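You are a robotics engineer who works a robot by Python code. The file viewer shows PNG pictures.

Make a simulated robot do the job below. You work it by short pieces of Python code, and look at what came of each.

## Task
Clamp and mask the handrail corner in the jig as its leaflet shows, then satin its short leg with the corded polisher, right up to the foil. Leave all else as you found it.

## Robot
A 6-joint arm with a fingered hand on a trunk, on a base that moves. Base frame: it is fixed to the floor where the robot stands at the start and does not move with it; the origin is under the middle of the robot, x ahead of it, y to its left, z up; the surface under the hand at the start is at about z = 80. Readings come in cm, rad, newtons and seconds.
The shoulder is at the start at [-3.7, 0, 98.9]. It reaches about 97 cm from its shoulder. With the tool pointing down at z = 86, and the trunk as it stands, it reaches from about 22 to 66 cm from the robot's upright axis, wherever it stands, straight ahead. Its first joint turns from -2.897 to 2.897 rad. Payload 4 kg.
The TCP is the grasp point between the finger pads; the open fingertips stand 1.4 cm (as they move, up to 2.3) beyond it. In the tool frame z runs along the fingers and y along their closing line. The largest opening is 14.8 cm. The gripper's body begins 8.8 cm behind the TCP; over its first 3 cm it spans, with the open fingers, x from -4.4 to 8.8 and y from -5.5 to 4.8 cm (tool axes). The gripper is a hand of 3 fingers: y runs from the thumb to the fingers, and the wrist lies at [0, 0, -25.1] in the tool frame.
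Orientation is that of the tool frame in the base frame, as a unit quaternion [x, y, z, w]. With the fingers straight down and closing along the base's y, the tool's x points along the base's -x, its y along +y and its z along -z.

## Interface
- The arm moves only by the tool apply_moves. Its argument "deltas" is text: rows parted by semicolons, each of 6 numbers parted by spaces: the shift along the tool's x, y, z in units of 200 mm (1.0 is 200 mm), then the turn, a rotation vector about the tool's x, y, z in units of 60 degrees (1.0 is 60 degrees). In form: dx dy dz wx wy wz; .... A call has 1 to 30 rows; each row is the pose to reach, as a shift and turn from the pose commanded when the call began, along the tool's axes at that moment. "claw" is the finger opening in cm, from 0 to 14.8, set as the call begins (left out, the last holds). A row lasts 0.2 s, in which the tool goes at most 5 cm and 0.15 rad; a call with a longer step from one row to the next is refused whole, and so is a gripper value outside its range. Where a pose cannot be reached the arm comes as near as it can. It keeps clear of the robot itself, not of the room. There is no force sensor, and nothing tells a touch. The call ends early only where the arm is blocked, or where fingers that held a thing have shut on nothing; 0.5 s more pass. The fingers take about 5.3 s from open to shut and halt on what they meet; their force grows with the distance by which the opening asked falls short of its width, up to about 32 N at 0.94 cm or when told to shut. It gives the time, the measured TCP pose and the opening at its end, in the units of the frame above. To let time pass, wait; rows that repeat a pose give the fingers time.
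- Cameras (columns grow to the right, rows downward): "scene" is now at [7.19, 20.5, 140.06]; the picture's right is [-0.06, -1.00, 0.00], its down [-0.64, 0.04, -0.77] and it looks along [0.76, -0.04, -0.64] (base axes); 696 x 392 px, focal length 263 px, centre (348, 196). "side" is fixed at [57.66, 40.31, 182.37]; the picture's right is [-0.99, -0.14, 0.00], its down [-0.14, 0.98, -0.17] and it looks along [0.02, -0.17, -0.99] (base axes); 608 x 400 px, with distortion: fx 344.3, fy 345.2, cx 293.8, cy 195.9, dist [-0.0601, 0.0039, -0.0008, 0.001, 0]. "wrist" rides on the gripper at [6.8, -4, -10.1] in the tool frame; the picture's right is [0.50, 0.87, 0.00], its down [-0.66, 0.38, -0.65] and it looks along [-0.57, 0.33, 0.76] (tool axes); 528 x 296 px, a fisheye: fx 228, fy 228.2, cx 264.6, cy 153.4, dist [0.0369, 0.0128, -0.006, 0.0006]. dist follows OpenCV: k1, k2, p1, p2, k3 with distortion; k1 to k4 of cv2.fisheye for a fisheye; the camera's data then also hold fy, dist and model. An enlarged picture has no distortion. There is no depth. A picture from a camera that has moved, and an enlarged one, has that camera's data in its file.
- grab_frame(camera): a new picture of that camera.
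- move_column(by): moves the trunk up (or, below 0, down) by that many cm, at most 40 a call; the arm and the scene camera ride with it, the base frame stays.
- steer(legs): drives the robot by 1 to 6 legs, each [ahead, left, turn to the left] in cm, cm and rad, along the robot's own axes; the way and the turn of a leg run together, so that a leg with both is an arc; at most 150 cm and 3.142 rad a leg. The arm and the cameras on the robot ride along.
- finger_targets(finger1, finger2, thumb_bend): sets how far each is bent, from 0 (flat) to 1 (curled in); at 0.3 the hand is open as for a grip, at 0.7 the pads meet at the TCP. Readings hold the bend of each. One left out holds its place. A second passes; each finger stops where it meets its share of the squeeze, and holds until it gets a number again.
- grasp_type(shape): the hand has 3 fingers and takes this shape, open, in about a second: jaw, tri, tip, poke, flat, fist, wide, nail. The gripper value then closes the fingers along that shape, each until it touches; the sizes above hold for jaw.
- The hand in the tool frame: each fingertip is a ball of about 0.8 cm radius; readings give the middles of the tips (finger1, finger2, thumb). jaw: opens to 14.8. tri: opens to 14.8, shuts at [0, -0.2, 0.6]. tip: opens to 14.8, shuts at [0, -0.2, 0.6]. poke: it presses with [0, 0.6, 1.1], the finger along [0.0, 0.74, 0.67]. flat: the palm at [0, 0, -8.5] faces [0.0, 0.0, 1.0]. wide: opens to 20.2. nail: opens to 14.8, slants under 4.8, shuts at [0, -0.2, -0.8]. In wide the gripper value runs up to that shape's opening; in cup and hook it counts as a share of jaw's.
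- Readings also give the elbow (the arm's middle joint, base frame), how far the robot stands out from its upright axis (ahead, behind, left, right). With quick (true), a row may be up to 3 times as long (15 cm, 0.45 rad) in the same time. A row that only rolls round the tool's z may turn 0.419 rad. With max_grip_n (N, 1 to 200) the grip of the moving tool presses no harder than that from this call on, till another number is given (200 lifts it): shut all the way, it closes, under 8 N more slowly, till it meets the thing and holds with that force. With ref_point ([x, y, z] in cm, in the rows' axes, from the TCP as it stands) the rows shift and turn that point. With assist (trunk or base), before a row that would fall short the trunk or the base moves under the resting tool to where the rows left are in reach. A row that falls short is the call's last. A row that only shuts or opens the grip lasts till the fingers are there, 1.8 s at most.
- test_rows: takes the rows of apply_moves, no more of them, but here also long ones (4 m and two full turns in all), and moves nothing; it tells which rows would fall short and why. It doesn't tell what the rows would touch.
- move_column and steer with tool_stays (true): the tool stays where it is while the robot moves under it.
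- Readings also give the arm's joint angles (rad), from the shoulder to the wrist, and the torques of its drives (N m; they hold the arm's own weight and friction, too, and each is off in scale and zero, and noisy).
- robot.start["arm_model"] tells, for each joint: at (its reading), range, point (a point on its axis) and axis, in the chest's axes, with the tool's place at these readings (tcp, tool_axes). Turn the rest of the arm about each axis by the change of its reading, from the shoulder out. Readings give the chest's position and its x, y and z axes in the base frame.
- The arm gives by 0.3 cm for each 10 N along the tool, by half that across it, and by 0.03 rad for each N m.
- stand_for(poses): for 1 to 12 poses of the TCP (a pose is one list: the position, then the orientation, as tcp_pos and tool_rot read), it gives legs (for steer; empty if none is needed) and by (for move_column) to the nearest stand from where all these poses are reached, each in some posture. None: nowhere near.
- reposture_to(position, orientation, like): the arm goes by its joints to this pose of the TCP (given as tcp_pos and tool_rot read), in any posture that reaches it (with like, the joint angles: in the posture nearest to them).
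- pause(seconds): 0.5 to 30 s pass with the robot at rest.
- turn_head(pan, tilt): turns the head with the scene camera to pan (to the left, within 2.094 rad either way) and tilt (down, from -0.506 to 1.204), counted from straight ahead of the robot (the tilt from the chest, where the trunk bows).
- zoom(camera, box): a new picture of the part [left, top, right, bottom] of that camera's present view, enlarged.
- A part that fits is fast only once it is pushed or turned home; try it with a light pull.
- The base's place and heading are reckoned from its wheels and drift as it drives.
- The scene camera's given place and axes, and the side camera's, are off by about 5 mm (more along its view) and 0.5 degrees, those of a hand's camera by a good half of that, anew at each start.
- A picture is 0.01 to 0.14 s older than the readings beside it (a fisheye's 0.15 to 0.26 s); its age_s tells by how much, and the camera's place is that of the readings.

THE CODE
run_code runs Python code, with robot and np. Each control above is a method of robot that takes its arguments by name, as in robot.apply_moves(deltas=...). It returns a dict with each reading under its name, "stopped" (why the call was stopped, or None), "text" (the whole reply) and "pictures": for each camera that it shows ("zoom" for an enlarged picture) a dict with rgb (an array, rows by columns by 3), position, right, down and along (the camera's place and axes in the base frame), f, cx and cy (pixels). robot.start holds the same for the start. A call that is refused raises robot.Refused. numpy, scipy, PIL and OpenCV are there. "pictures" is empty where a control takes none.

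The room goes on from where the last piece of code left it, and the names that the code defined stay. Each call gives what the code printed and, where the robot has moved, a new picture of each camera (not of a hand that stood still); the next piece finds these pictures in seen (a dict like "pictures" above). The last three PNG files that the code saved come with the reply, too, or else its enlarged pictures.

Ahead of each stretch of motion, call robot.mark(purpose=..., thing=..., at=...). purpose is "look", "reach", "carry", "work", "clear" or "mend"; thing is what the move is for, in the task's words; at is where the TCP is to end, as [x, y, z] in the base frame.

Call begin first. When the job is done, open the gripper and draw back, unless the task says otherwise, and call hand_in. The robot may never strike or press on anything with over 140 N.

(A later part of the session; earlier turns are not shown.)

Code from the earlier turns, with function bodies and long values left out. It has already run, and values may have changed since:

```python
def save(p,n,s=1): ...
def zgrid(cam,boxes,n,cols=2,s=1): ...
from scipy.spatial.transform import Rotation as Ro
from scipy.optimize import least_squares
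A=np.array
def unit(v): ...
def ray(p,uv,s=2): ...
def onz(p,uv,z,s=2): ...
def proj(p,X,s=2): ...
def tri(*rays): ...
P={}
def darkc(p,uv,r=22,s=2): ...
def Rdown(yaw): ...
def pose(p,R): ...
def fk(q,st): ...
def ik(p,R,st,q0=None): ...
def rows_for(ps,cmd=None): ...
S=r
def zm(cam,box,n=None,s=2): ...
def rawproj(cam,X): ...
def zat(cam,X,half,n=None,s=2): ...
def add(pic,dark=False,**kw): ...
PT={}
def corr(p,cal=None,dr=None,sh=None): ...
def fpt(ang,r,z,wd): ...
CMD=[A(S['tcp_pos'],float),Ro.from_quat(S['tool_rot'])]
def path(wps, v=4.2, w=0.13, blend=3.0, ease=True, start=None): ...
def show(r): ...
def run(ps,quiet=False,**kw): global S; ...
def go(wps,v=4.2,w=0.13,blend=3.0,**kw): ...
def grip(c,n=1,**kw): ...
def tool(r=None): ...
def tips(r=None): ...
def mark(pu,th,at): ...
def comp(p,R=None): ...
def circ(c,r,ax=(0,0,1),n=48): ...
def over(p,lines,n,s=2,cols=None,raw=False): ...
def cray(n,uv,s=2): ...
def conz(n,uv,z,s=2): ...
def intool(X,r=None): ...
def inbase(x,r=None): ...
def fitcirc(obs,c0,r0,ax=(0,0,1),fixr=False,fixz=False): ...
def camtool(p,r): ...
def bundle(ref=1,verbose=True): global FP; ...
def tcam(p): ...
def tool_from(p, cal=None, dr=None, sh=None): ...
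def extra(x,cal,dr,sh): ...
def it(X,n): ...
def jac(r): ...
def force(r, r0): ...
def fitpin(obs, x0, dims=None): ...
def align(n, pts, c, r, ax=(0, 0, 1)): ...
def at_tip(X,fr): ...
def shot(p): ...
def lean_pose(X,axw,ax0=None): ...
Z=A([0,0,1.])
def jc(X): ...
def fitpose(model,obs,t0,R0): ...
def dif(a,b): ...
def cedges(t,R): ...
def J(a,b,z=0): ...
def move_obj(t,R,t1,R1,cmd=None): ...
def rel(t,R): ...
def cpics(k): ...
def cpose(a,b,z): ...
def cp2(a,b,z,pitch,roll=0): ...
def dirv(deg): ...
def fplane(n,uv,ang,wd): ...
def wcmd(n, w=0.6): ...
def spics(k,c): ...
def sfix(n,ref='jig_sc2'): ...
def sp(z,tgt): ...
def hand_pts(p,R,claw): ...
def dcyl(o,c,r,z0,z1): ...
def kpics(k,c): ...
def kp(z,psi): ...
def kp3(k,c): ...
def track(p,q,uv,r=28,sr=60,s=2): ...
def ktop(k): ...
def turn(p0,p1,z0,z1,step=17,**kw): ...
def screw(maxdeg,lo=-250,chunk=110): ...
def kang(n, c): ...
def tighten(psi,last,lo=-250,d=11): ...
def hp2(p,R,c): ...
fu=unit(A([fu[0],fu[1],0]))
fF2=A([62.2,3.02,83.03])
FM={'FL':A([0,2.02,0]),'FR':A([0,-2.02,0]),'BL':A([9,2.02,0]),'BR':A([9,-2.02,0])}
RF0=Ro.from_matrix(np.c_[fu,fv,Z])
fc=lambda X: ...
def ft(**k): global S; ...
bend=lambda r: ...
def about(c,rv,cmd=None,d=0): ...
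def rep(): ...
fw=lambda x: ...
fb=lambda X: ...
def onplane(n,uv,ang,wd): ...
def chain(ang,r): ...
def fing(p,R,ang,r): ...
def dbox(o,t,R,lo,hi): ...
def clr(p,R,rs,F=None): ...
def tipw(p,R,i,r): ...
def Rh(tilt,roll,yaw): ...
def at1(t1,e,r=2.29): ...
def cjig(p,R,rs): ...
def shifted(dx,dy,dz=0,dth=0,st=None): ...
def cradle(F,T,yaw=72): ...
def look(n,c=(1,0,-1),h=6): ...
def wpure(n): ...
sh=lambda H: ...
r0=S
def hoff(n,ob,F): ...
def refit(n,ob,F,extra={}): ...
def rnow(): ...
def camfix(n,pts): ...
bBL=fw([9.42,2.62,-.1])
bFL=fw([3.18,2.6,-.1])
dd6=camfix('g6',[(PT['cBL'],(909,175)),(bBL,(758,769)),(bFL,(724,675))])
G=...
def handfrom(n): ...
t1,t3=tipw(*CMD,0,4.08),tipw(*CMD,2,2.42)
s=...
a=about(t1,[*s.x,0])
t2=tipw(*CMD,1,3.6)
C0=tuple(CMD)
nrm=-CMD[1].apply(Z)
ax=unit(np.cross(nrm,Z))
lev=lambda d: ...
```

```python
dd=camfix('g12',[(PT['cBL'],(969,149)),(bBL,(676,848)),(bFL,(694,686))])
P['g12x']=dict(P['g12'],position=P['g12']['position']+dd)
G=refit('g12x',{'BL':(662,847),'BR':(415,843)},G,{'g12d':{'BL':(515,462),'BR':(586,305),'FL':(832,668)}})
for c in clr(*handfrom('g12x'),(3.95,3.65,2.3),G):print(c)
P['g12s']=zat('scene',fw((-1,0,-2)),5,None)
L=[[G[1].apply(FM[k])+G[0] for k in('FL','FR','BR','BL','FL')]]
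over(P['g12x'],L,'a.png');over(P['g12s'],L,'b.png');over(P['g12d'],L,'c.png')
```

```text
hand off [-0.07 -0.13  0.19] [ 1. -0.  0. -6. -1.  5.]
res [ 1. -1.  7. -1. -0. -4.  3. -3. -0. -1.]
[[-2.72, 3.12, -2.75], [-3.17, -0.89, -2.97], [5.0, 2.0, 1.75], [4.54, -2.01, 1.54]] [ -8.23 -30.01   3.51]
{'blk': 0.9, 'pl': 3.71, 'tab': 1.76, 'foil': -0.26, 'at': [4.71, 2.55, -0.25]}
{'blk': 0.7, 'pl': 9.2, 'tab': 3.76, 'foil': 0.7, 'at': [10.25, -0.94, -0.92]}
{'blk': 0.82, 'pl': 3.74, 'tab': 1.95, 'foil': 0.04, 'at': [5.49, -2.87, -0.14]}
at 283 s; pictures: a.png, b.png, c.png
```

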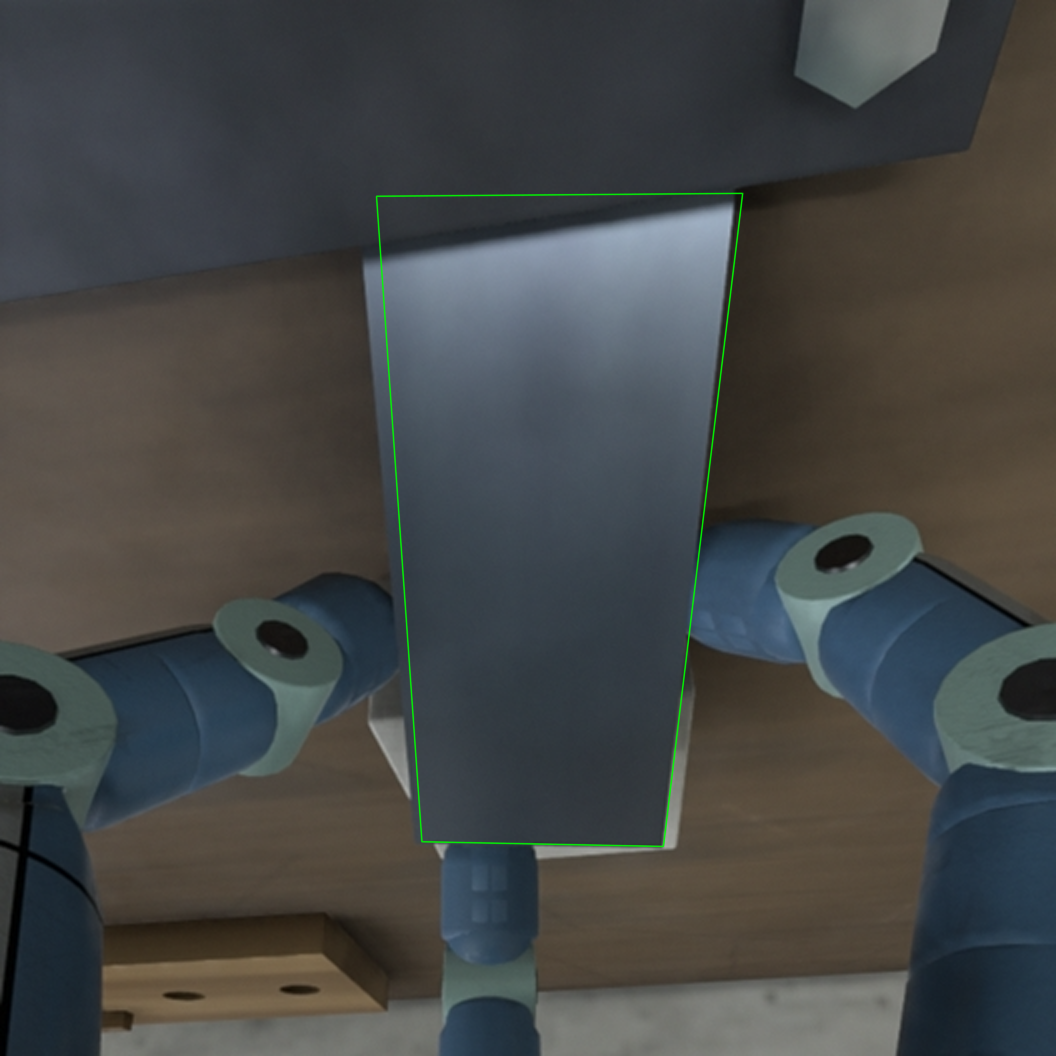

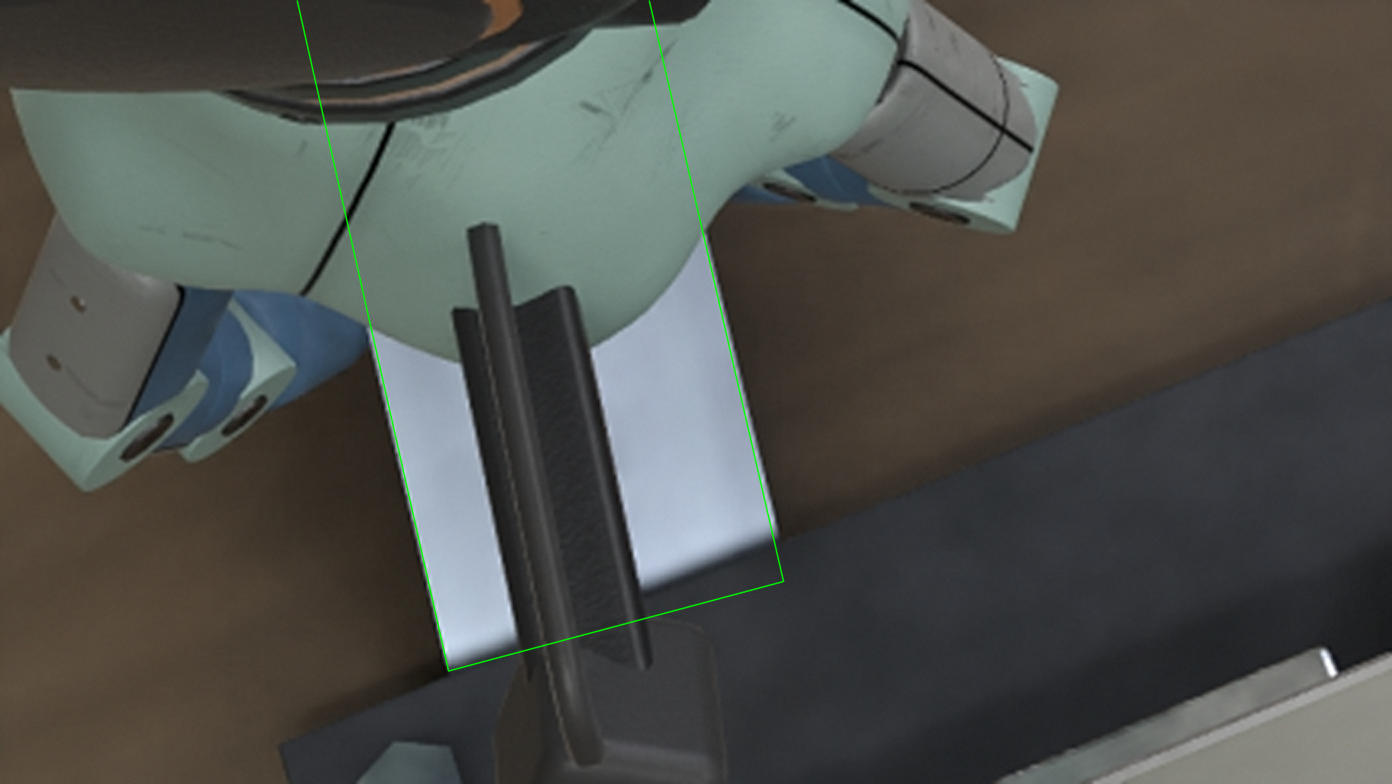

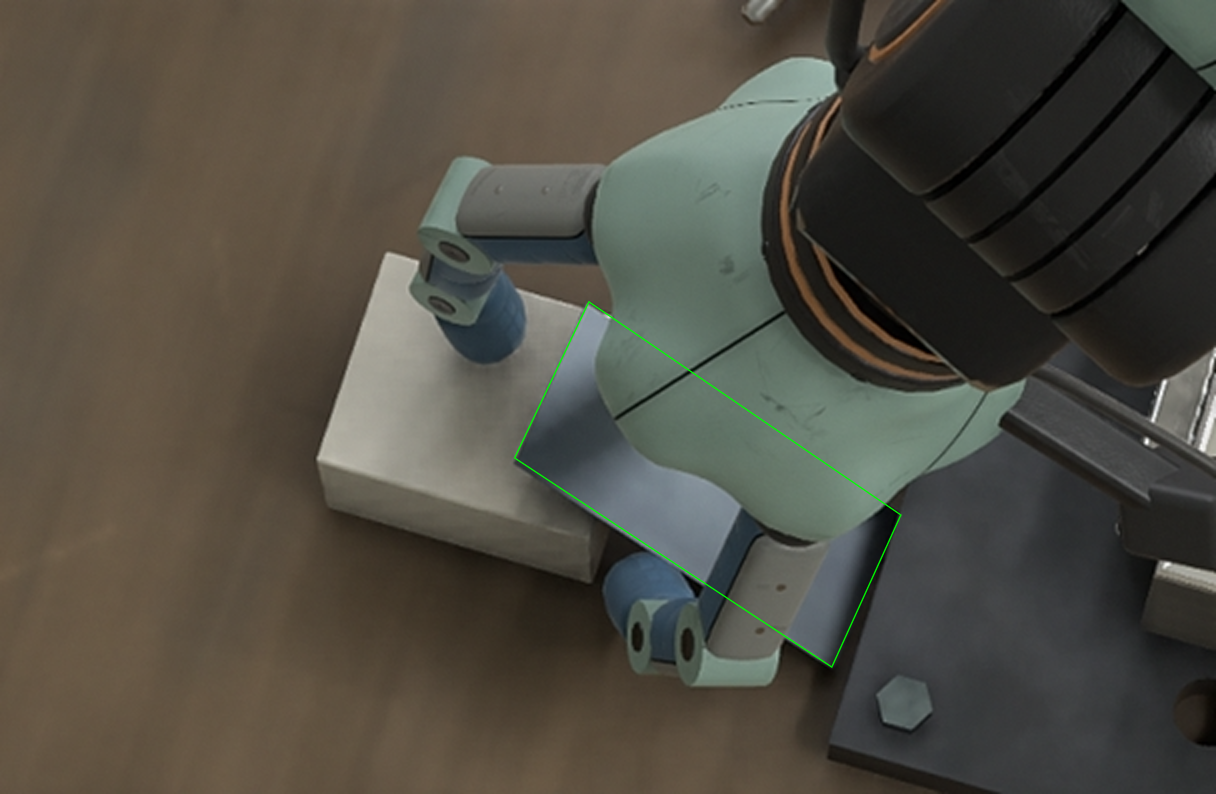

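```python
def lean(FR,head,slope):
    nn=A([-np.sin(np.radians(slope)),0,np.cos(np.radians(slope))]);u=A([np.cos(np.radians(head)),np.sin(np.radians(head)),0]);u[2]=-(u@nn)/nn[2];u=unit(u);v=np.cross(nn,u)
    return fw(A(FR)+2.02*v),RF0*Ro.from_matrix(np.c_[u,v,nn])
Gs=lean([-3.17,-.89,-3.03],-8,25.2)
def Rp(head,tilt):
    # thumb toward the foil's low end, wrist leaning toward its far end (head: base-frame heading of far end, deg)
    return Ro.from_euler('z',head,degrees=True)*Ro.from_euler('y',tilt,degrees=True)*Rdown(-90)
hd=-8.9-8
Rq=Rp(hd,42)
midf=lambda r:A([0,r/2,.6])
def atm(X,R,r): return (fw(X)-R.apply(midf(r)),R)
yc=lambda x:fb(Gs[0])[1]-(x-fb(Gs[0])[0])*np.tan(np.radians(8))
K1=atm([1.35,yc(1.35),-1.95],Rq,3.9)
print(ik(*K1,S,[0,.5,0,1.3,0,1.6,.4]),cjig(*K1,(3.9,)*3))
for r in(3.9,3.3,2.8,2.4):
    print(r);[print('  ',c) for c in clr(*K1,(r,)*3,Gs)]
for el in(25,30,35):
    Rl=Rp(81.2,90-el);pl=J(4.5,-6.5,4+2.3);q,e=ik(pl,Rl,S,[-.8,.3,0,1.6,-1,1.5,0]);print(el,q,e,fk(q,S)[2][[3,5]])
P['lf']=zm('side',[240,170,350,290],'a.png');P['lfs']=zm('scene',[0,230,170,392],'b.png')
```

```text
(array([-0.3 ,  0.68,  0.  ,  1.37,  0.24,  1.57,  0.37]), 0.0) {'long': 5.48, 'short': 5.48, 'fence': 5.19, 'strap': 8.05, 'knob': 9.79, 'pin': 12.81}
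3.9
   {'blk': 0.87, 'pl': 4.22, 'tab': 0.39, 'foil': 0.87, 'at': [4.34, 3.32, -1.15]}
   {'blk': 0.77, 'pl': 3.28, 'tab': 0.39, 'foil': 0.75, 'at': [4.34, -3.43, -0.75]}
   {'blk': 5.58, 'pl': 3.15, 'tab': 4.3, 'foil': 3.61, 'at': [2.05, 0.26, 4.43]}
3.3
   {'blk': 0.6, 'pl': 3.93, 'tab': 0.59, 'foil': 0.29, 'at': [4.22, 2.81, -0.84]}
   {'blk': 0.52, 'pl': 3.14, 'tab': 0.59, 'foil': 0.16, 'at': [4.22, -2.89, -0.5]}
   {'blk': 5.05, 'pl': 2.81, 'tab': 3.9, 'foil': 3.06, 'at': [2.28, 0.23, 3.88]}
2.8
   {'blk': 0.37, 'pl': 3.7, 'tab': 0.76, 'foil': -0.17, 'at': [4.12, 2.39, -0.59]}
   {'blk': 0.23, 'pl': 3.03, 'tab': 0.76, 'foil': -0.33, 'at': [4.12, -2.45, -0.3]}
   {'blk': 4.61, 'pl': 2.58, 'tab': 3.57, 'foil': 2.6, 'at': [2.48, 0.2, 3.42]}
2.4
   {'blk': 0.2, 'pl': 3.52, 'tab': 0.89, 'foil': -0.5, 'at': [4.04, 2.06, -0.38]}
   {'blk': 0.0, 'pl': 2.95, 'tab': 0.89, 'foil': -0.72, 'at': [4.04, -2.09, -0.13]}
   {'blk': 4.27, 'pl': 2.44, 'tab': 3.3, 'foil': 2.23, 'at': [2.64, 0.18, 3.05]}
25 [-0.93  0.59  0.    1.86 -0.66  1.69 -0.23] 0.0 [[ 41.27   6.3  124.51]
 [ 54.19  24.63  97.94]]
30 [-0.92  0.53  0.    1.89 -0.65  1.62 -0.24] 0.0 [[ 40.46   5.02 125.93]
 [ 54.04  23.63  99.88]]
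35 [-0.91  0.48  0.    1.92 -0.64  1.55 -0.26] 0.0 [[ 39.61   3.66 127.26]
 [ 53.86  22.47 101.72]]
at 283 s; pictures: a.png, b.png
```

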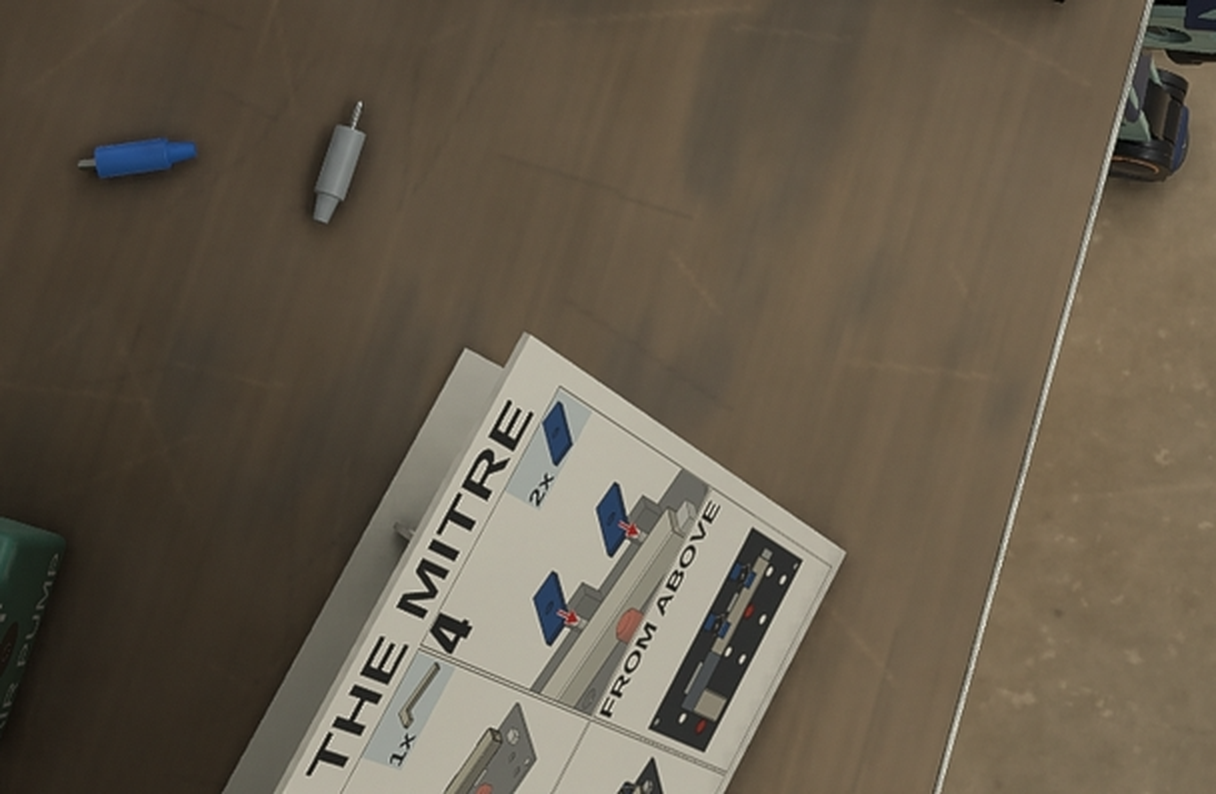

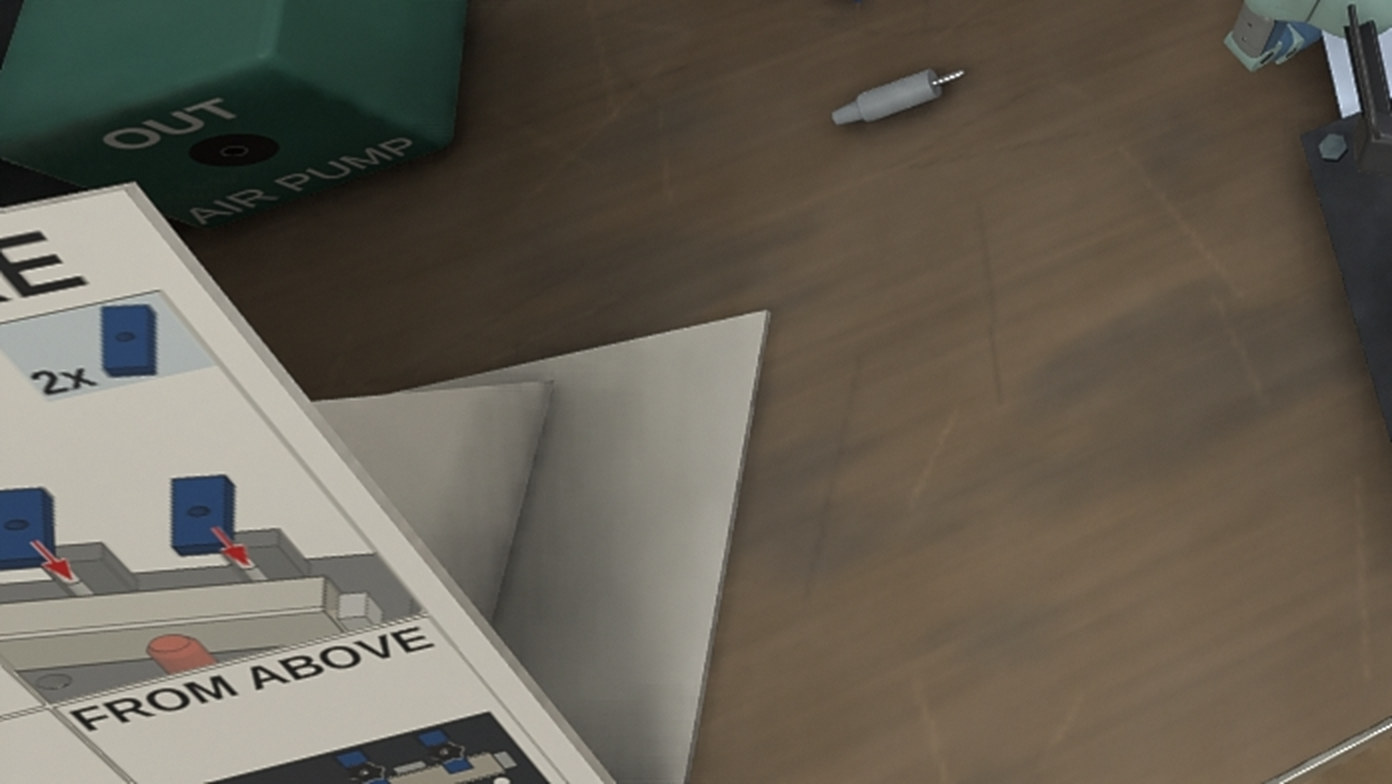

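```python
LF=tri(cray('lf',(526,333)),cray('lfs',(133,183)));print(LF)
K1=atm([1.35,yc(1.35),-1.95],Rq,3.9)
Ka=(CMD[0]+[0,0,3.0]-.6*fu,CMD[1]);Kb=(fw([2.0,.3,4.0]),Rp(hd+25,5));Kc=(K1[0]+[0,0,3.0]-.2*fu,Rq)
ps=path([Ka,Kb,Kc],v=1.5,w=.13,blend=1.5)
qq=None;ro=(4.7,4.7,3.9);m=9
for q in ps:
    qq,e=ik(*q,S,qq);c=clr(*q,ro,Gs);m=min(m,min(min(x['blk'],x['foil']) for x in c));print([(x['blk'],x['foil']) for x in c],qq,e)
assert m>.25
mark('mend','foil',K1[0])
ft(finger1=bend(ro[0]),finger2=bend(ro[1]),thumb_bend=bend(ro[2]))
run(ps,max_grip_n=12)
look('m1');wpure('m1')
```

```text
(array([ 61.68,  32.7 , 106.47]), [0.03, 0.03])
[(1.54, 0.61), (1.39, 1.62), (1.98, 1.4)] [-0.55  0.16  0.    2.17 -0.82  0.44  0.33] 0.0
[(1.79, 1.18), (2.35, 2.11), (2.23, 1.87)] [-0.55  0.14  0.    2.17 -0.78  0.46  0.3 ] 0.0
[(2.46, 2.15), (3.5, 2.95), (2.84, 2.68)] [-0.56  0.11  0.    2.17 -0.75  0.49  0.26] 0.0
[(2.78, 2.7), (3.67, 3.09), (3.47, 3.17)] [-0.55  0.13  0.    2.1  -0.58  0.57  0.19] 0.0
[(2.86, 2.89), (3.42, 2.85), (3.88, 3.38)] [-0.54  0.15  0.    2.04 -0.45  0.66  0.16] 0.0
[(2.94, 3.04), (3.16, 2.58), (4.31, 3.65)] [-0.52  0.18  0.    1.97 -0.34  0.74  0.15] 0.0
[(3.03, 3.15), (2.92, 2.29), (4.71, 3.97)] [-0.5   0.22  0.    1.9  -0.25  0.83  0.16] 0.0
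[(3.13, 3.21), (2.68, 2.02), (5.09, 4.35)] [-0.47  0.25  0.    1.84 -0.16  0.91  0.18] 0.0
[(3.13, 3.17), (2.41, 1.71), (5.46, 4.7)] [-0.45  0.28  0.    1.79 -0.09  0.99  0.2 ] 0.0
[(2.9, 2.97), (1.99, 1.36), (5.88, 5.09)] [-0.43  0.34  0.    1.7  -0.03  1.11  0.22] 0.0
[(2.59, 2.71), (1.57, 1.26), (6.27, 5.43)] [-0.4   0.4   0.    1.63  0.03  1.22  0.24] 0.0
[(2.29, 2.44), (1.21, 1.35), (6.61, 5.73)] [-0.38  0.45  0.    1.55  0.08  1.33  0.27] 0.0
[(2.0, 2.17), (1.04, 1.48), (6.89, 6.0)] [-0.35  0.51  0.    1.49  0.13  1.43  0.3 ] 0.0
[(1.76, 1.89), (1.28, 1.64), (7.11, 6.23)] [-0.33  0.57  0.    1.43  0.19  1.53  0.34] 0.0
[(1.65, 1.71), (1.56, 1.75), (7.22, 6.35)] [-0.31  0.61  0.    1.39  0.22  1.59  0.37] 0.0
[(1.6, 1.62), (1.7, 1.81), (7.27, 6.41)] [-0.3   0.63  0.    1.37  0.24  1.62  0.39] 0.0
t 284.0 tcp [64.81, 2.02, 83.41] err [ 0.04 -0.14 -0.07] rot [-0.01  0.18  0.09] w 5.5 stopped None
  bend [0.49, 0.49, 0.57] tips [[4.09, 2.42, 0.6], [-4.14, 2.38, 0.55], [0.0, -3.25, 0.58]] 
  q [-0.538, 0.176, 0.0, 2.171, -0.833, 0.426, 0.34] tau [-0.23, -19.5, 0.65, -7.76, -0.17, 0.07, -0.03] chest [15.79, -9.02, 99.47]
t 287.6 tcp [62.6, 3.55, 85.9] err [ 0.19 -0.1   0.07] rot [-0.02  0.16 -0.24] w 6.05 stopped None
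  bend [0.48, 0.48, 0.53] tips [[4.09, 2.42, 0.6], [-4.23, 2.36, 0.59], [0.01, -3.8, 0.59]] 
  q [-0.3, 0.634, 0.0, 1.367, 0.241, 1.623, 0.384] tau [-0.3, -30.3, 0.81, -8.22, 0.33, 0.91, -0.04] chest [15.79, -9.02, 99.47]
[[ 2.28  4.43  0.8 ]
 [ 1.05 -3.8   0.85]
 [-2.87  1.06  4.98]] [4.75 4.84 3.8 ]
at 288 s; pictures: scene, wrist, side, a.png, b.png, c.png
```

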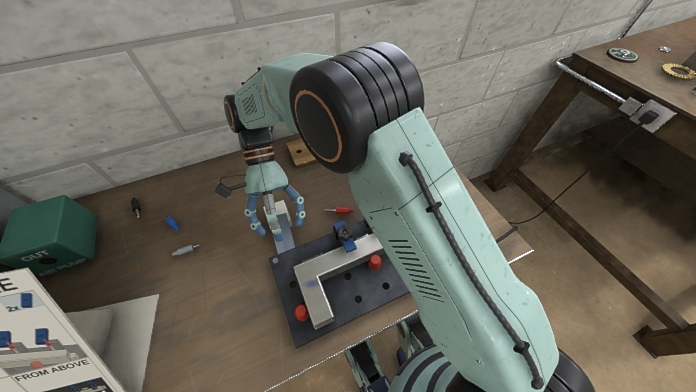

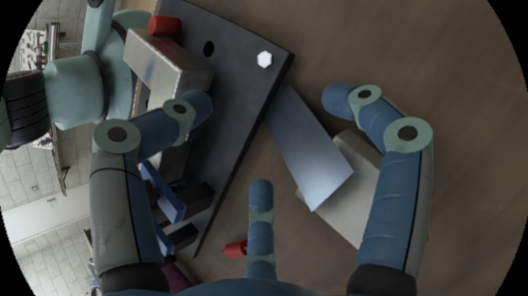

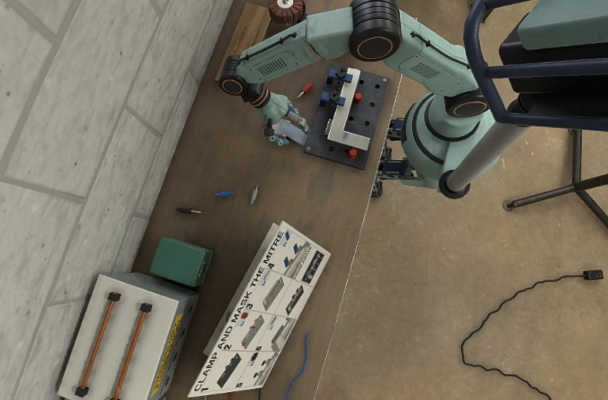

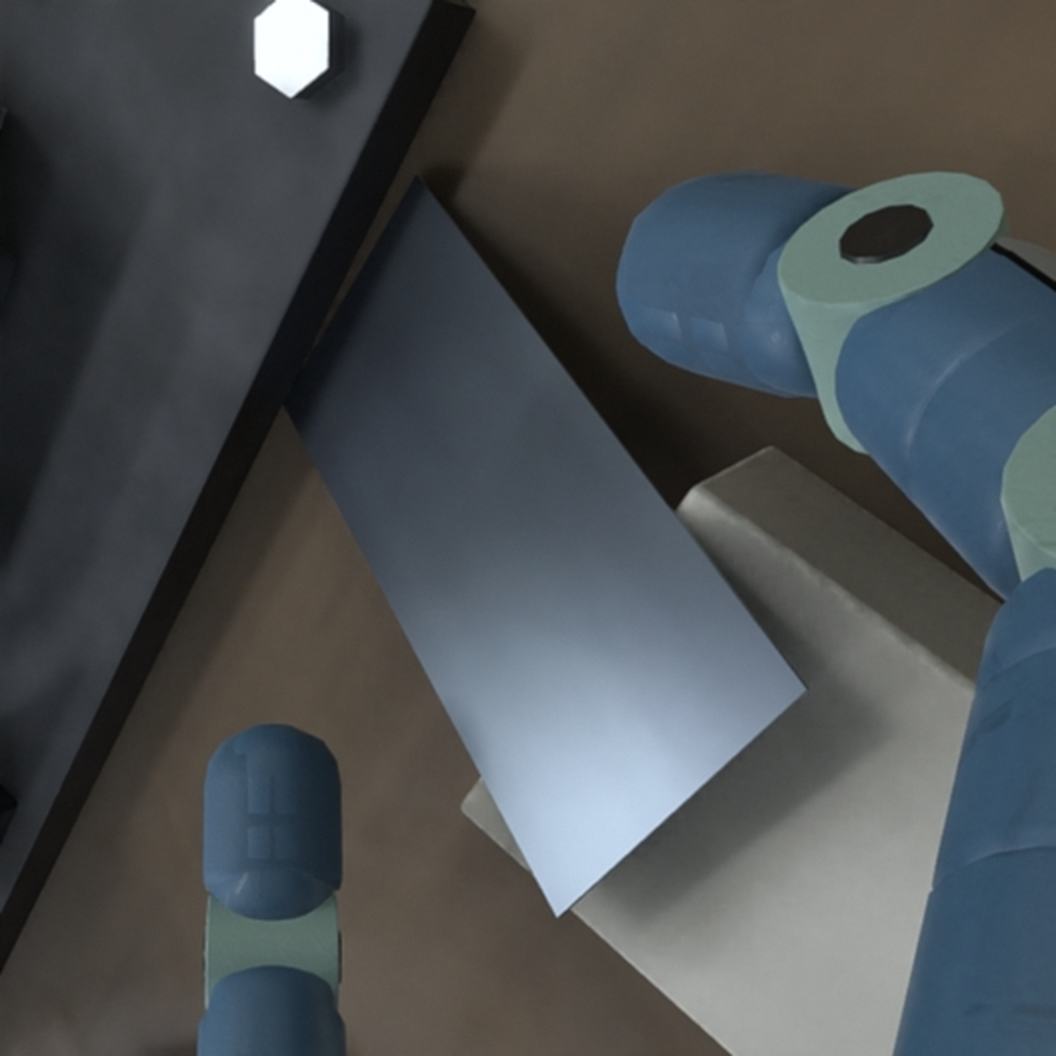

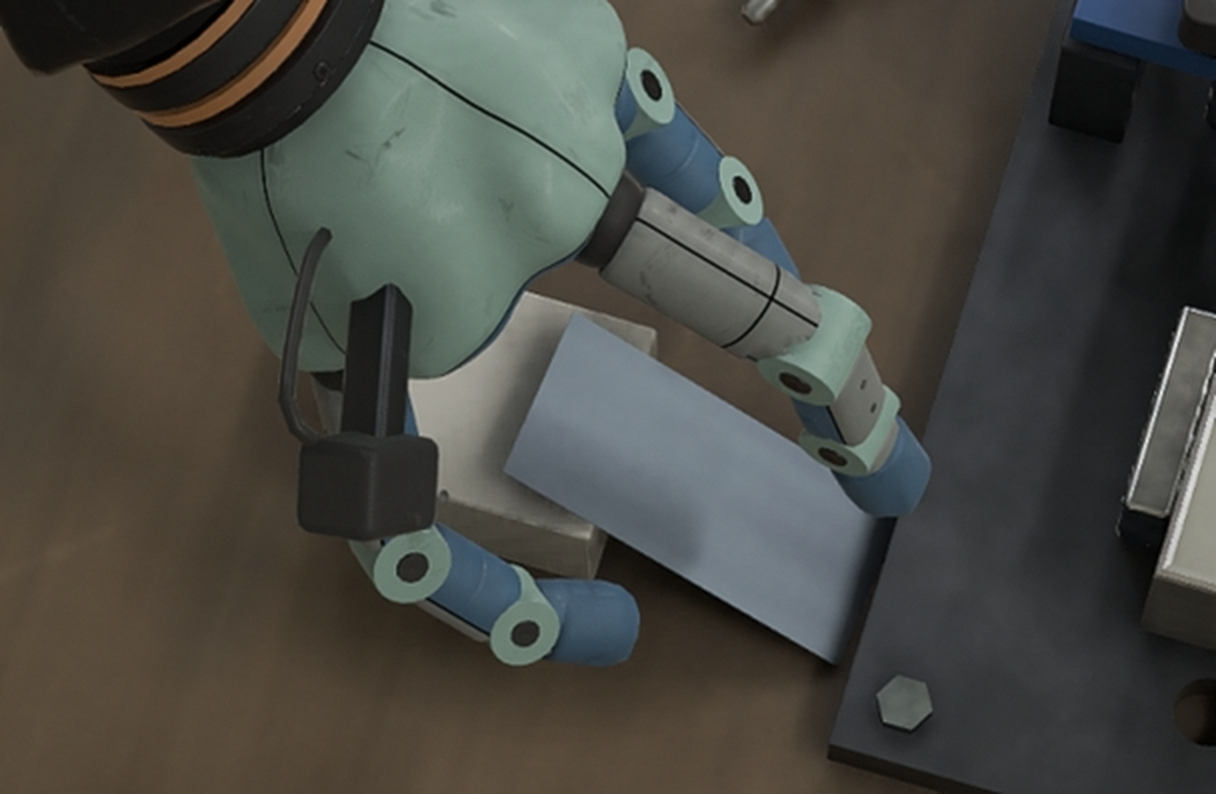

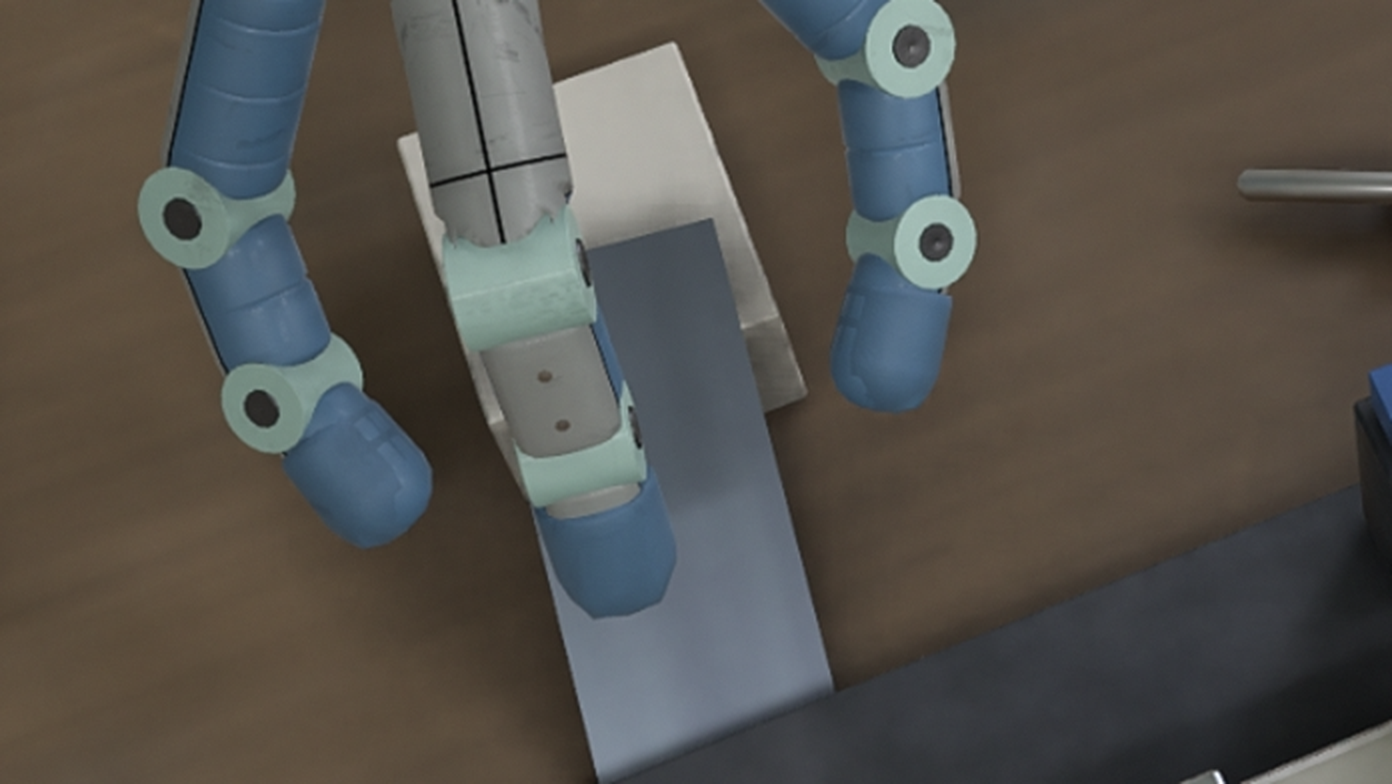

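```python
dd=camfix('m1',[(bFL,(693,488)),(fw([3.18,-2.5,-.1]),(461,806)),(fw([3.18,2.6,-3.1]),(771,446)),(PT['boltB'],(292,46))])
P['m1x']=dict(P['m1'],position=P['m1']['position']+dd)
Gs=refit('m1x',{'FL':(418,176),'FR':(283,406),'BL':(806,690),'BR':(557,917)},Gs,{'m1d':{'BL':(504,471),'BR':(574,313),'FL':(833,663)},'m1s':{'BR':(712,218)}})
for nm,i,rays in[('f1',0,[('m1d',(598,624)),('m1s',(378,492))]),('th',2,[('m1d',(890,474)),('m1s',(612,560))])]: print(nm,fc(tri(*[cray(*a) for a in rays])[0]),fc(tipw(*CMD,i,ro[i])))
hdg=(RF0.inv()*Gs[1]).as_euler('ZYX',degrees=True)[0]
yc=lambda x:fb(Gs[0])[1]+(x-fb(Gs[0])[0])*np.tan(np.radians(hdg))
Rq=Rp(-8.9-3,40)
for r,x,z in((4.2,1.4,-1.9),(3.7,1.4,-2.05),(3.2,1.4,-2.05),(2.7,1.4,-2.05),(2.2,1.25,-1.3),(1.7,1.1,-.5),(1.13,1,.1)):
    K=atm([x,yc(x),z],Rq,r);print(r,[(c['blk'],c['tab'],c['foil'],c['at']) for c in clr(*K,(r,)*3,Gs)[:2]])
```

```text
hand off [ 0.32 -0.05  0.09] [-1.  1. -0.  0. -1.  2.  3. -3.]
res [ 0.  2.  0. -4. -1. -1.  0. -4. -3. -3. -1. -4.  3. -1. -1. -3.]
[[-2.76, 2.95, -2.84], [-3.17, -1.07, -2.93], [5.34, 2.03, 0.98], [4.93, -1.98, 0.89]] [ -6.47 -25.09   1.41]
f1 [2.29 4.68 0.42] [2.01 4.5  0.78]
th [-3.23  1.18  5.08] [-3.16  1.12  4.96]
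4.2 [(1.22, 0.44, 1.01, [4.2, 3.61, -0.97]), (0.71, 0.44, 1.05, [4.6, -3.66, -0.97])]
3.7 [(0.89, 0.29, 0.73, [4.16, 3.17, -1.1]), (0.41, 0.29, 0.78, [4.51, -3.23, -1.11])]
3.2 [(0.56, 0.29, 0.45, [4.18, 2.74, -1.1]), (0.11, 0.29, 0.48, [4.48, -2.79, -1.11])]
2.7 [(0.23, 0.29, 0.26, [4.21, 2.31, -1.1]), (-0.21, 0.29, 0.28, [4.46, -2.36, -1.11])]
2.2 [(0.0, 1.04, -0.53, [4.41, 1.89, -0.36]), (-0.49, 1.04, -0.53, [4.62, -1.91, -0.37])]
1.7 [(-0.17, 1.84, -0.47, [4.64, 1.48, 0.43]), (-0.39, 1.84, -0.49, [4.8, -1.46, 0.42])]
1.13 [(0.0, 2.44, 0.01, [4.83, 1.0, 1.01]), (0.1, 2.44, -0.04, [4.93, -0.95, 1.01])]
at 288 s; pictures: none, as the robot has not moved
```

```python
for tl in(20,25,30,35,40,45):
    R=Rp(-8.9-6.5,tl)
    for x in(.8,1.0,1.2,1.4):
        K=atm([x,yc(x),-2.08],R,2.25);print(tl,x,[(c['blk'],c['foil']) for c in clr(*K,(2.25,2.25,1.3),Gs)])
```

```text
20 0.8 [(0.32, -0.1), (0.23, -0.19), (3.79, 0.02)]
20 1.0 [(0.2, -0.03), (0.11, -0.11), (3.59, -0.07)]
20 1.2 [(0.07, 0.05), (-0.02, -0.04), (3.39, -0.15)]
20 1.4 [(-0.07, 0.12), (-0.12, 0.04), (3.19, -0.24)]
25 0.8 [(0.26, -0.06), (0.09, -0.15), (3.71, 0.16)]
25 1.0 [(0.15, 0.02), (-0.01, -0.07), (3.51, 0.08)]
25 1.2 [(0.02, 0.1), (-0.1, 0.01), (3.31, -0.01)]
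25 1.4 [(-0.11, 0.17), (-0.19, 0.08), (3.11, -0.09)]
30 0.8 [(0.21, -0.02), (-0.0, -0.11), (3.62, 0.29)]
30 1.0 [(0.09, 0.06), (-0.08, -0.03), (3.42, 0.21)]
30 1.2 [(-0.03, 0.14), (-0.16, 0.05), (3.22, 0.12)]
30 1.4 [(-0.16, 0.23), (-0.24, 0.13), (3.02, 0.03)]
35 0.8 [(0.17, 0.01), (-0.06, -0.08), (3.45, 0.4)]
35 1.0 [(0.05, 0.1), (-0.14, -0.0), (3.25, 0.32)]
35 1.2 [(-0.07, 0.18), (-0.22, 0.08), (3.05, 0.23)]
35 1.4 [(-0.19, 0.27), (-0.29, 0.17), (2.85, 0.15)]
40 0.8 [(0.13, 0.04), (-0.11, -0.06), (3.26, 0.5)]
40 1.0 [(0.01, 0.12), (-0.17, 0.02), (3.06, 0.42)]
40 1.2 [(-0.1, 0.21), (-0.25, 0.11), (2.86, 0.33)]
40 1.4 [(-0.22, 0.29), (-0.33, 0.19), (2.66, 0.25)]
45 0.8 [(0.1, 0.05), (-0.15, -0.05), (3.05, 0.58)]
45 1.0 [(-0.02, 0.13), (-0.21, 0.03), (2.85, 0.5)]
45 1.2 [(-0.13, 0.22), (-0.27, 0.12), (2.66, 0.41)]
45 1.4 [(-0.24, 0.3), (-0.35, 0.2), (2.47, 0.33)]
at 288 s; pictures: none, as the robot has not moved
```

```python
dd=A([.22,-.05,.03])
Rq=Rp(-8.9-5,32)
def K(x,z,r,R=None,dy=0): p,R=atm([x,yc(x)+dy,z],R or Rq,r);return (p-dd,R)
ps=path([K(1.1,-1.2,3.8),K(1.05,-1.95,3.8)],v=.9,w=.05,blend=.5)
for i,q in enumerate(ps): r=max(3.8,4.7-.27*i);print([(c['blk'],c['tab'],c['foil']) for c in clr(q[0]+dd,q[1],(r,r,3.8),Gs)])
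r0=S
mark('mend','foil',K(1,-2.05,2.4)[0])
run(ps,claw=6.0,max_grip_n=12)
print(fc(tips()),force(S,r0))
look('m2');wpure('m2')
```

```text
[(1.45, 2.97, 1.55), (1.48, 2.96, 1.58), (6.91, 7.02, 6.01)]
[(1.28, 2.68, 1.25), (1.28, 2.68, 1.27), (6.73, 6.51, 5.62)]
[(1.12, 2.21, 0.89), (1.04, 2.2, 0.89), (6.52, 5.75, 5.02)]
[(1.02, 1.72, 0.56), (0.85, 1.71, 0.55), (6.37, 4.98, 4.41)]
[(1.06, 1.16, 0.46), (0.79, 1.16, 0.45), (6.3, 4.2, 3.78)]
[(1.08, 0.66, 0.58), (0.79, 0.66, 0.57), (6.21, 3.68, 3.34)]
[(1.09, 0.39, 0.69), (0.79, 0.39, 0.68), (6.16, 3.41, 3.1)]
t 289.5 tcp [62.07, 3.62, 82.47] err [ 0.23 -0.08 -0.1 ] rot [ 0.02 -0.17  0.2 ] w 5.96 stopped None
  bend [0.54, 0.54, 0.54] tips [[3.34, 1.89, 0.62], [-3.34, 1.81, 0.63], [-0.02, -3.8, 0.54]] 
  q [-0.342, 0.562, 0.0, 1.532, 0.162, 1.368, 0.36] tau [-0.28, -28.84, 0.77, -7.94, 0.16, 0.59, -0.07] chest [15.78, -9.02, 99.47]
[[ 1.33  3.8  -2.08]
 [ 0.7  -2.86 -2.05]
 [-3.72  0.85  0.99]] [ 0.29  0.23 -3.19]
[[ 1.33  3.8  -2.08]
 [ 0.7  -2.86 -2.05]
 [-3.72  0.85  0.99]] [3.84 3.8  3.8 ]
at 289 s; pictures: scene, wrist, side, a.png, b.png, c.png
```

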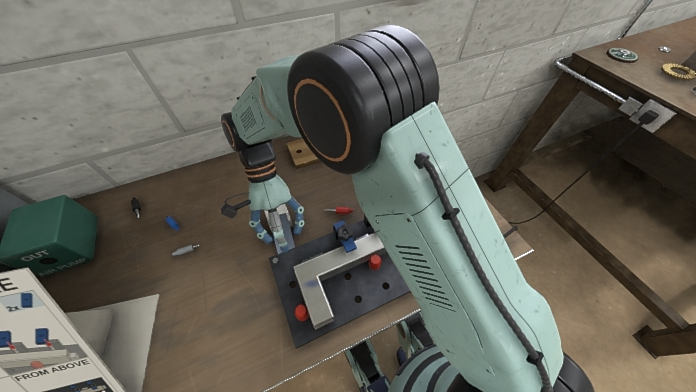

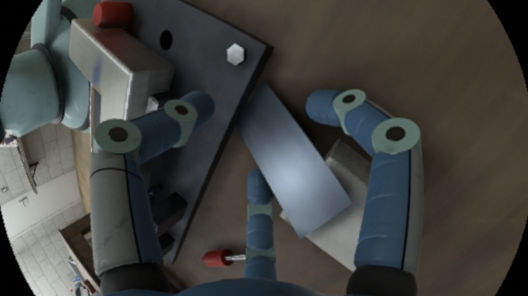

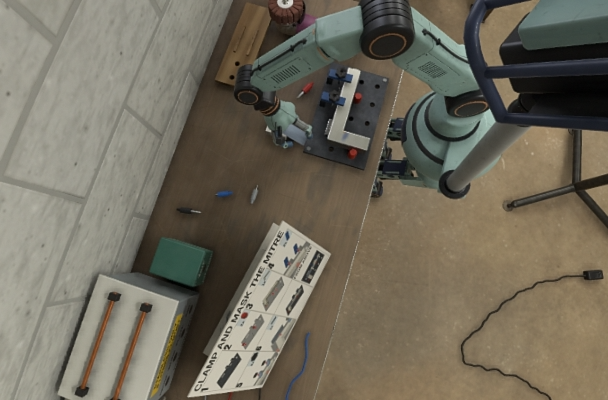

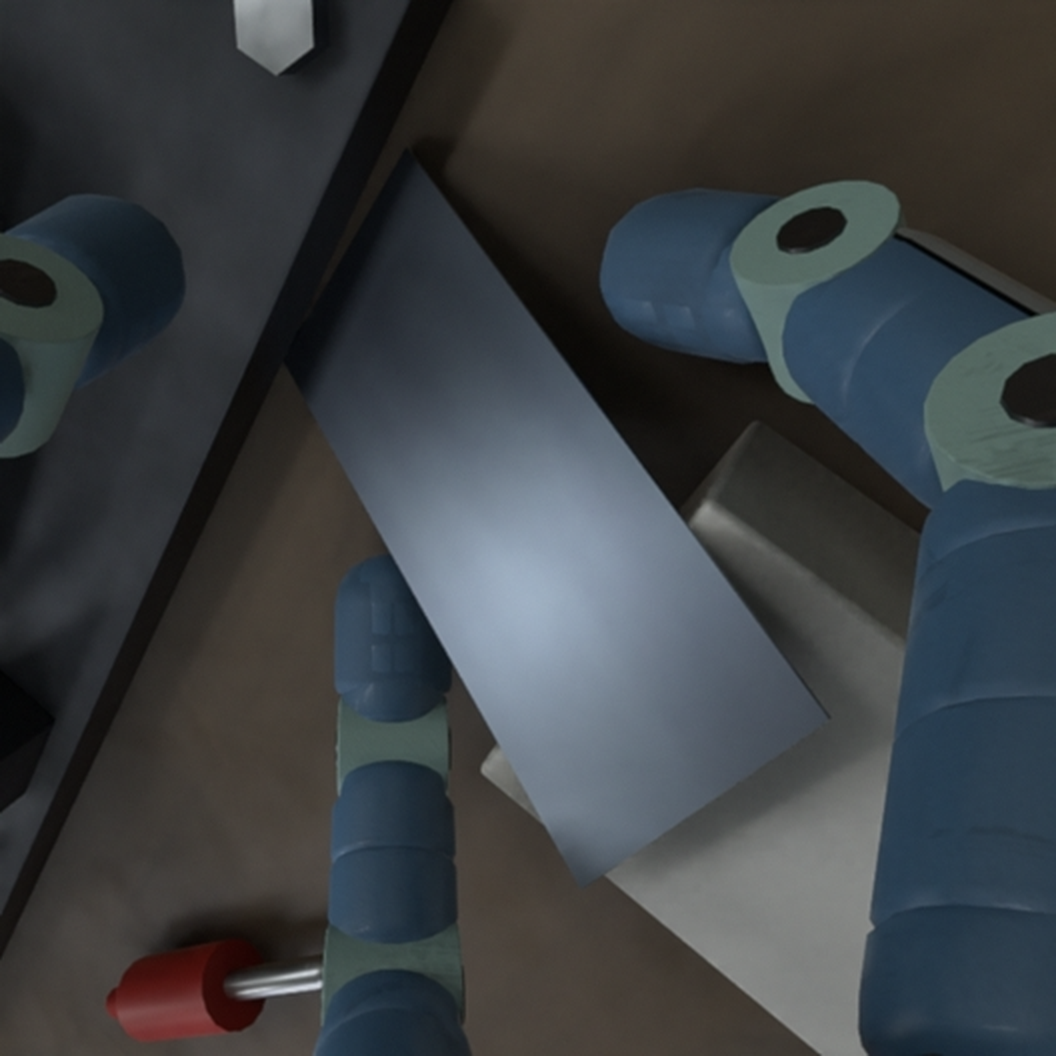

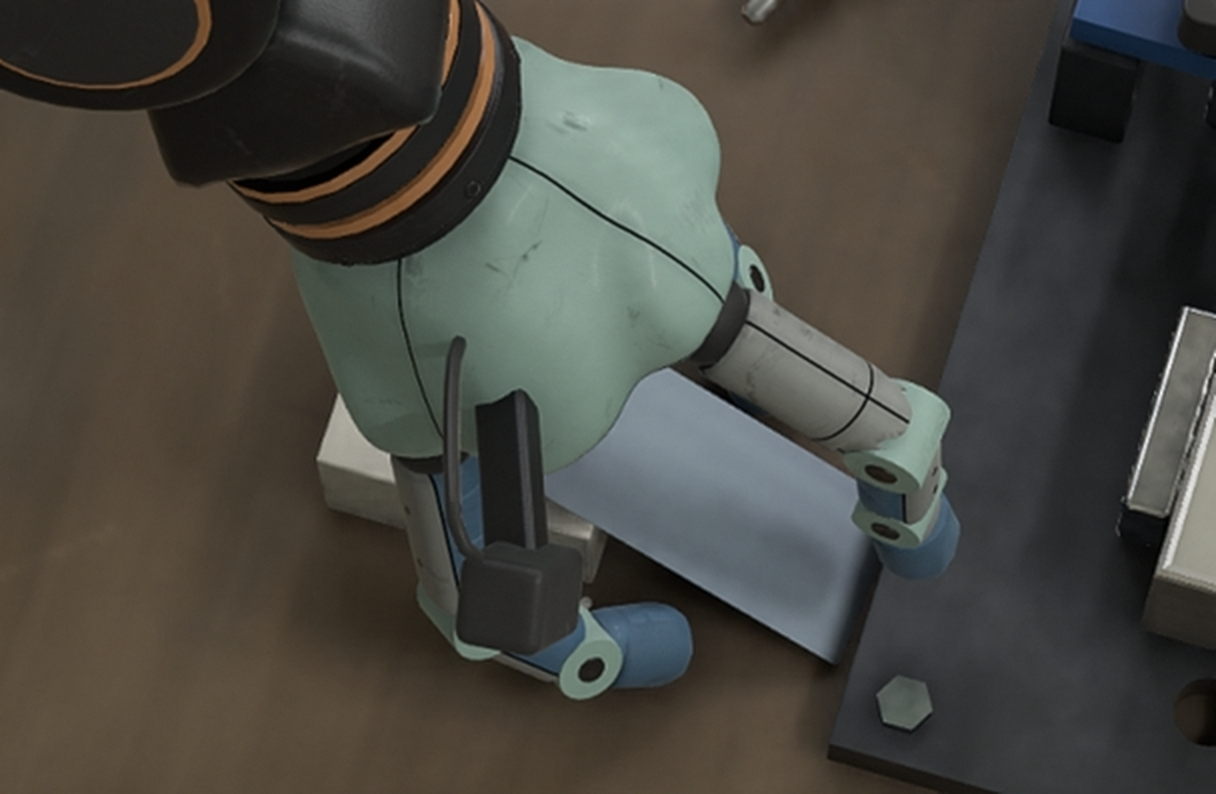

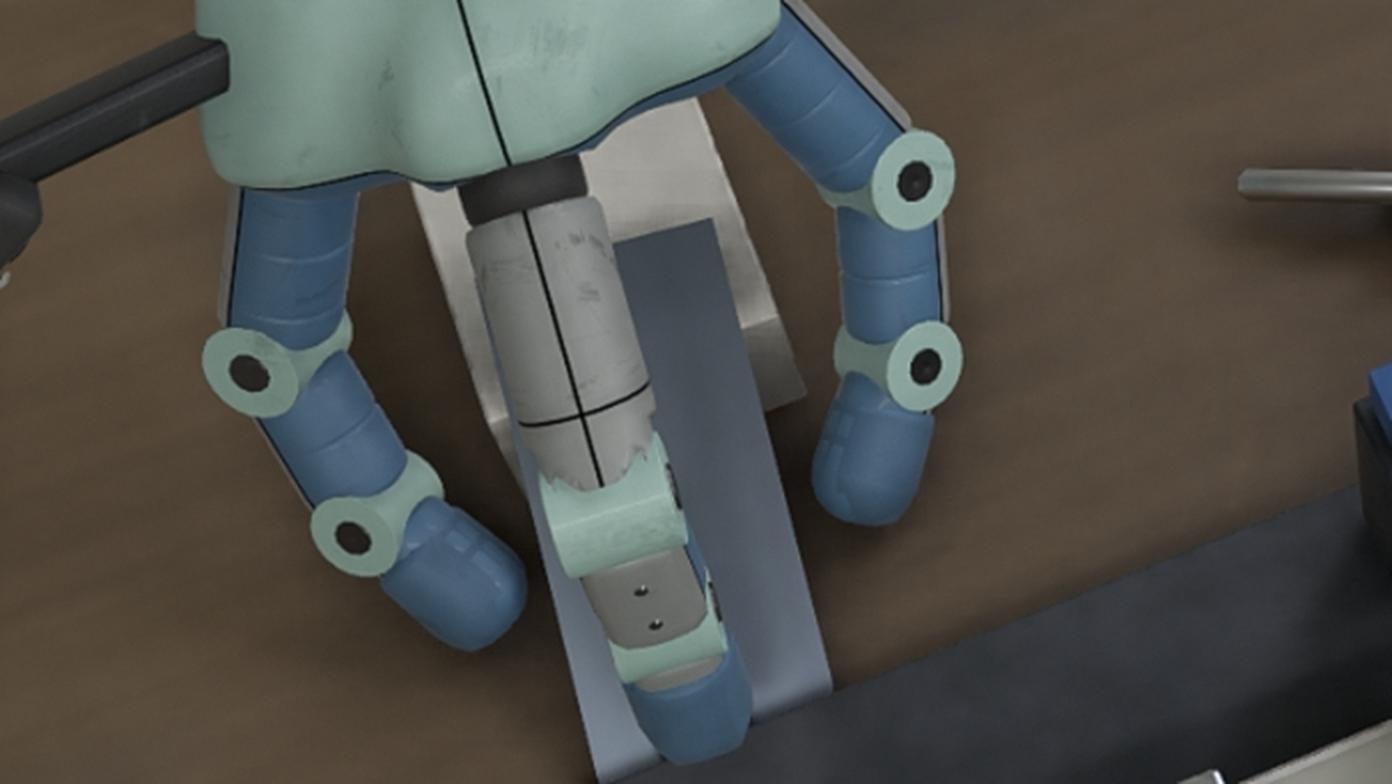

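```python
r1=S
run([K(1.05+.01*k,-1.95,max(2.4,3.8-.24*k)) for k in range(1,7)],claw=3.2)
print(force(S,r1))
look('m3');wpure('m3')
```

```text
t 291.0 tcp [62.66, 3.28, 82.19] err [ 0.19 -0.26 -0.  ] rot [ 0.02 -0.17  0.2 ] w 3.16 stopped None
  bend [0.62, 0.62, 0.62] tips [[1.96, 1.2, 0.53], [-2.03, 1.25, 0.6], [-0.03, -2.39, 0.63]] 
  q [-0.335, 0.581, 0.0, 1.506, 0.161, 1.377, 0.356] tau [-0.37, -29.22, 0.63, -8.16, 0.21, 0.8, -0.11] chest [15.8, -9.02, 99.47]
[-0.03  0.09  0.96]
[[ 1.32  2.22 -1.92]
 [ 0.99 -1.76 -2.01]
 [-1.94  0.5  -0.11]] [2.3  2.38 2.39]
at 291 s; pictures: scene, wrist, side, a.png, b.png, c.png
```

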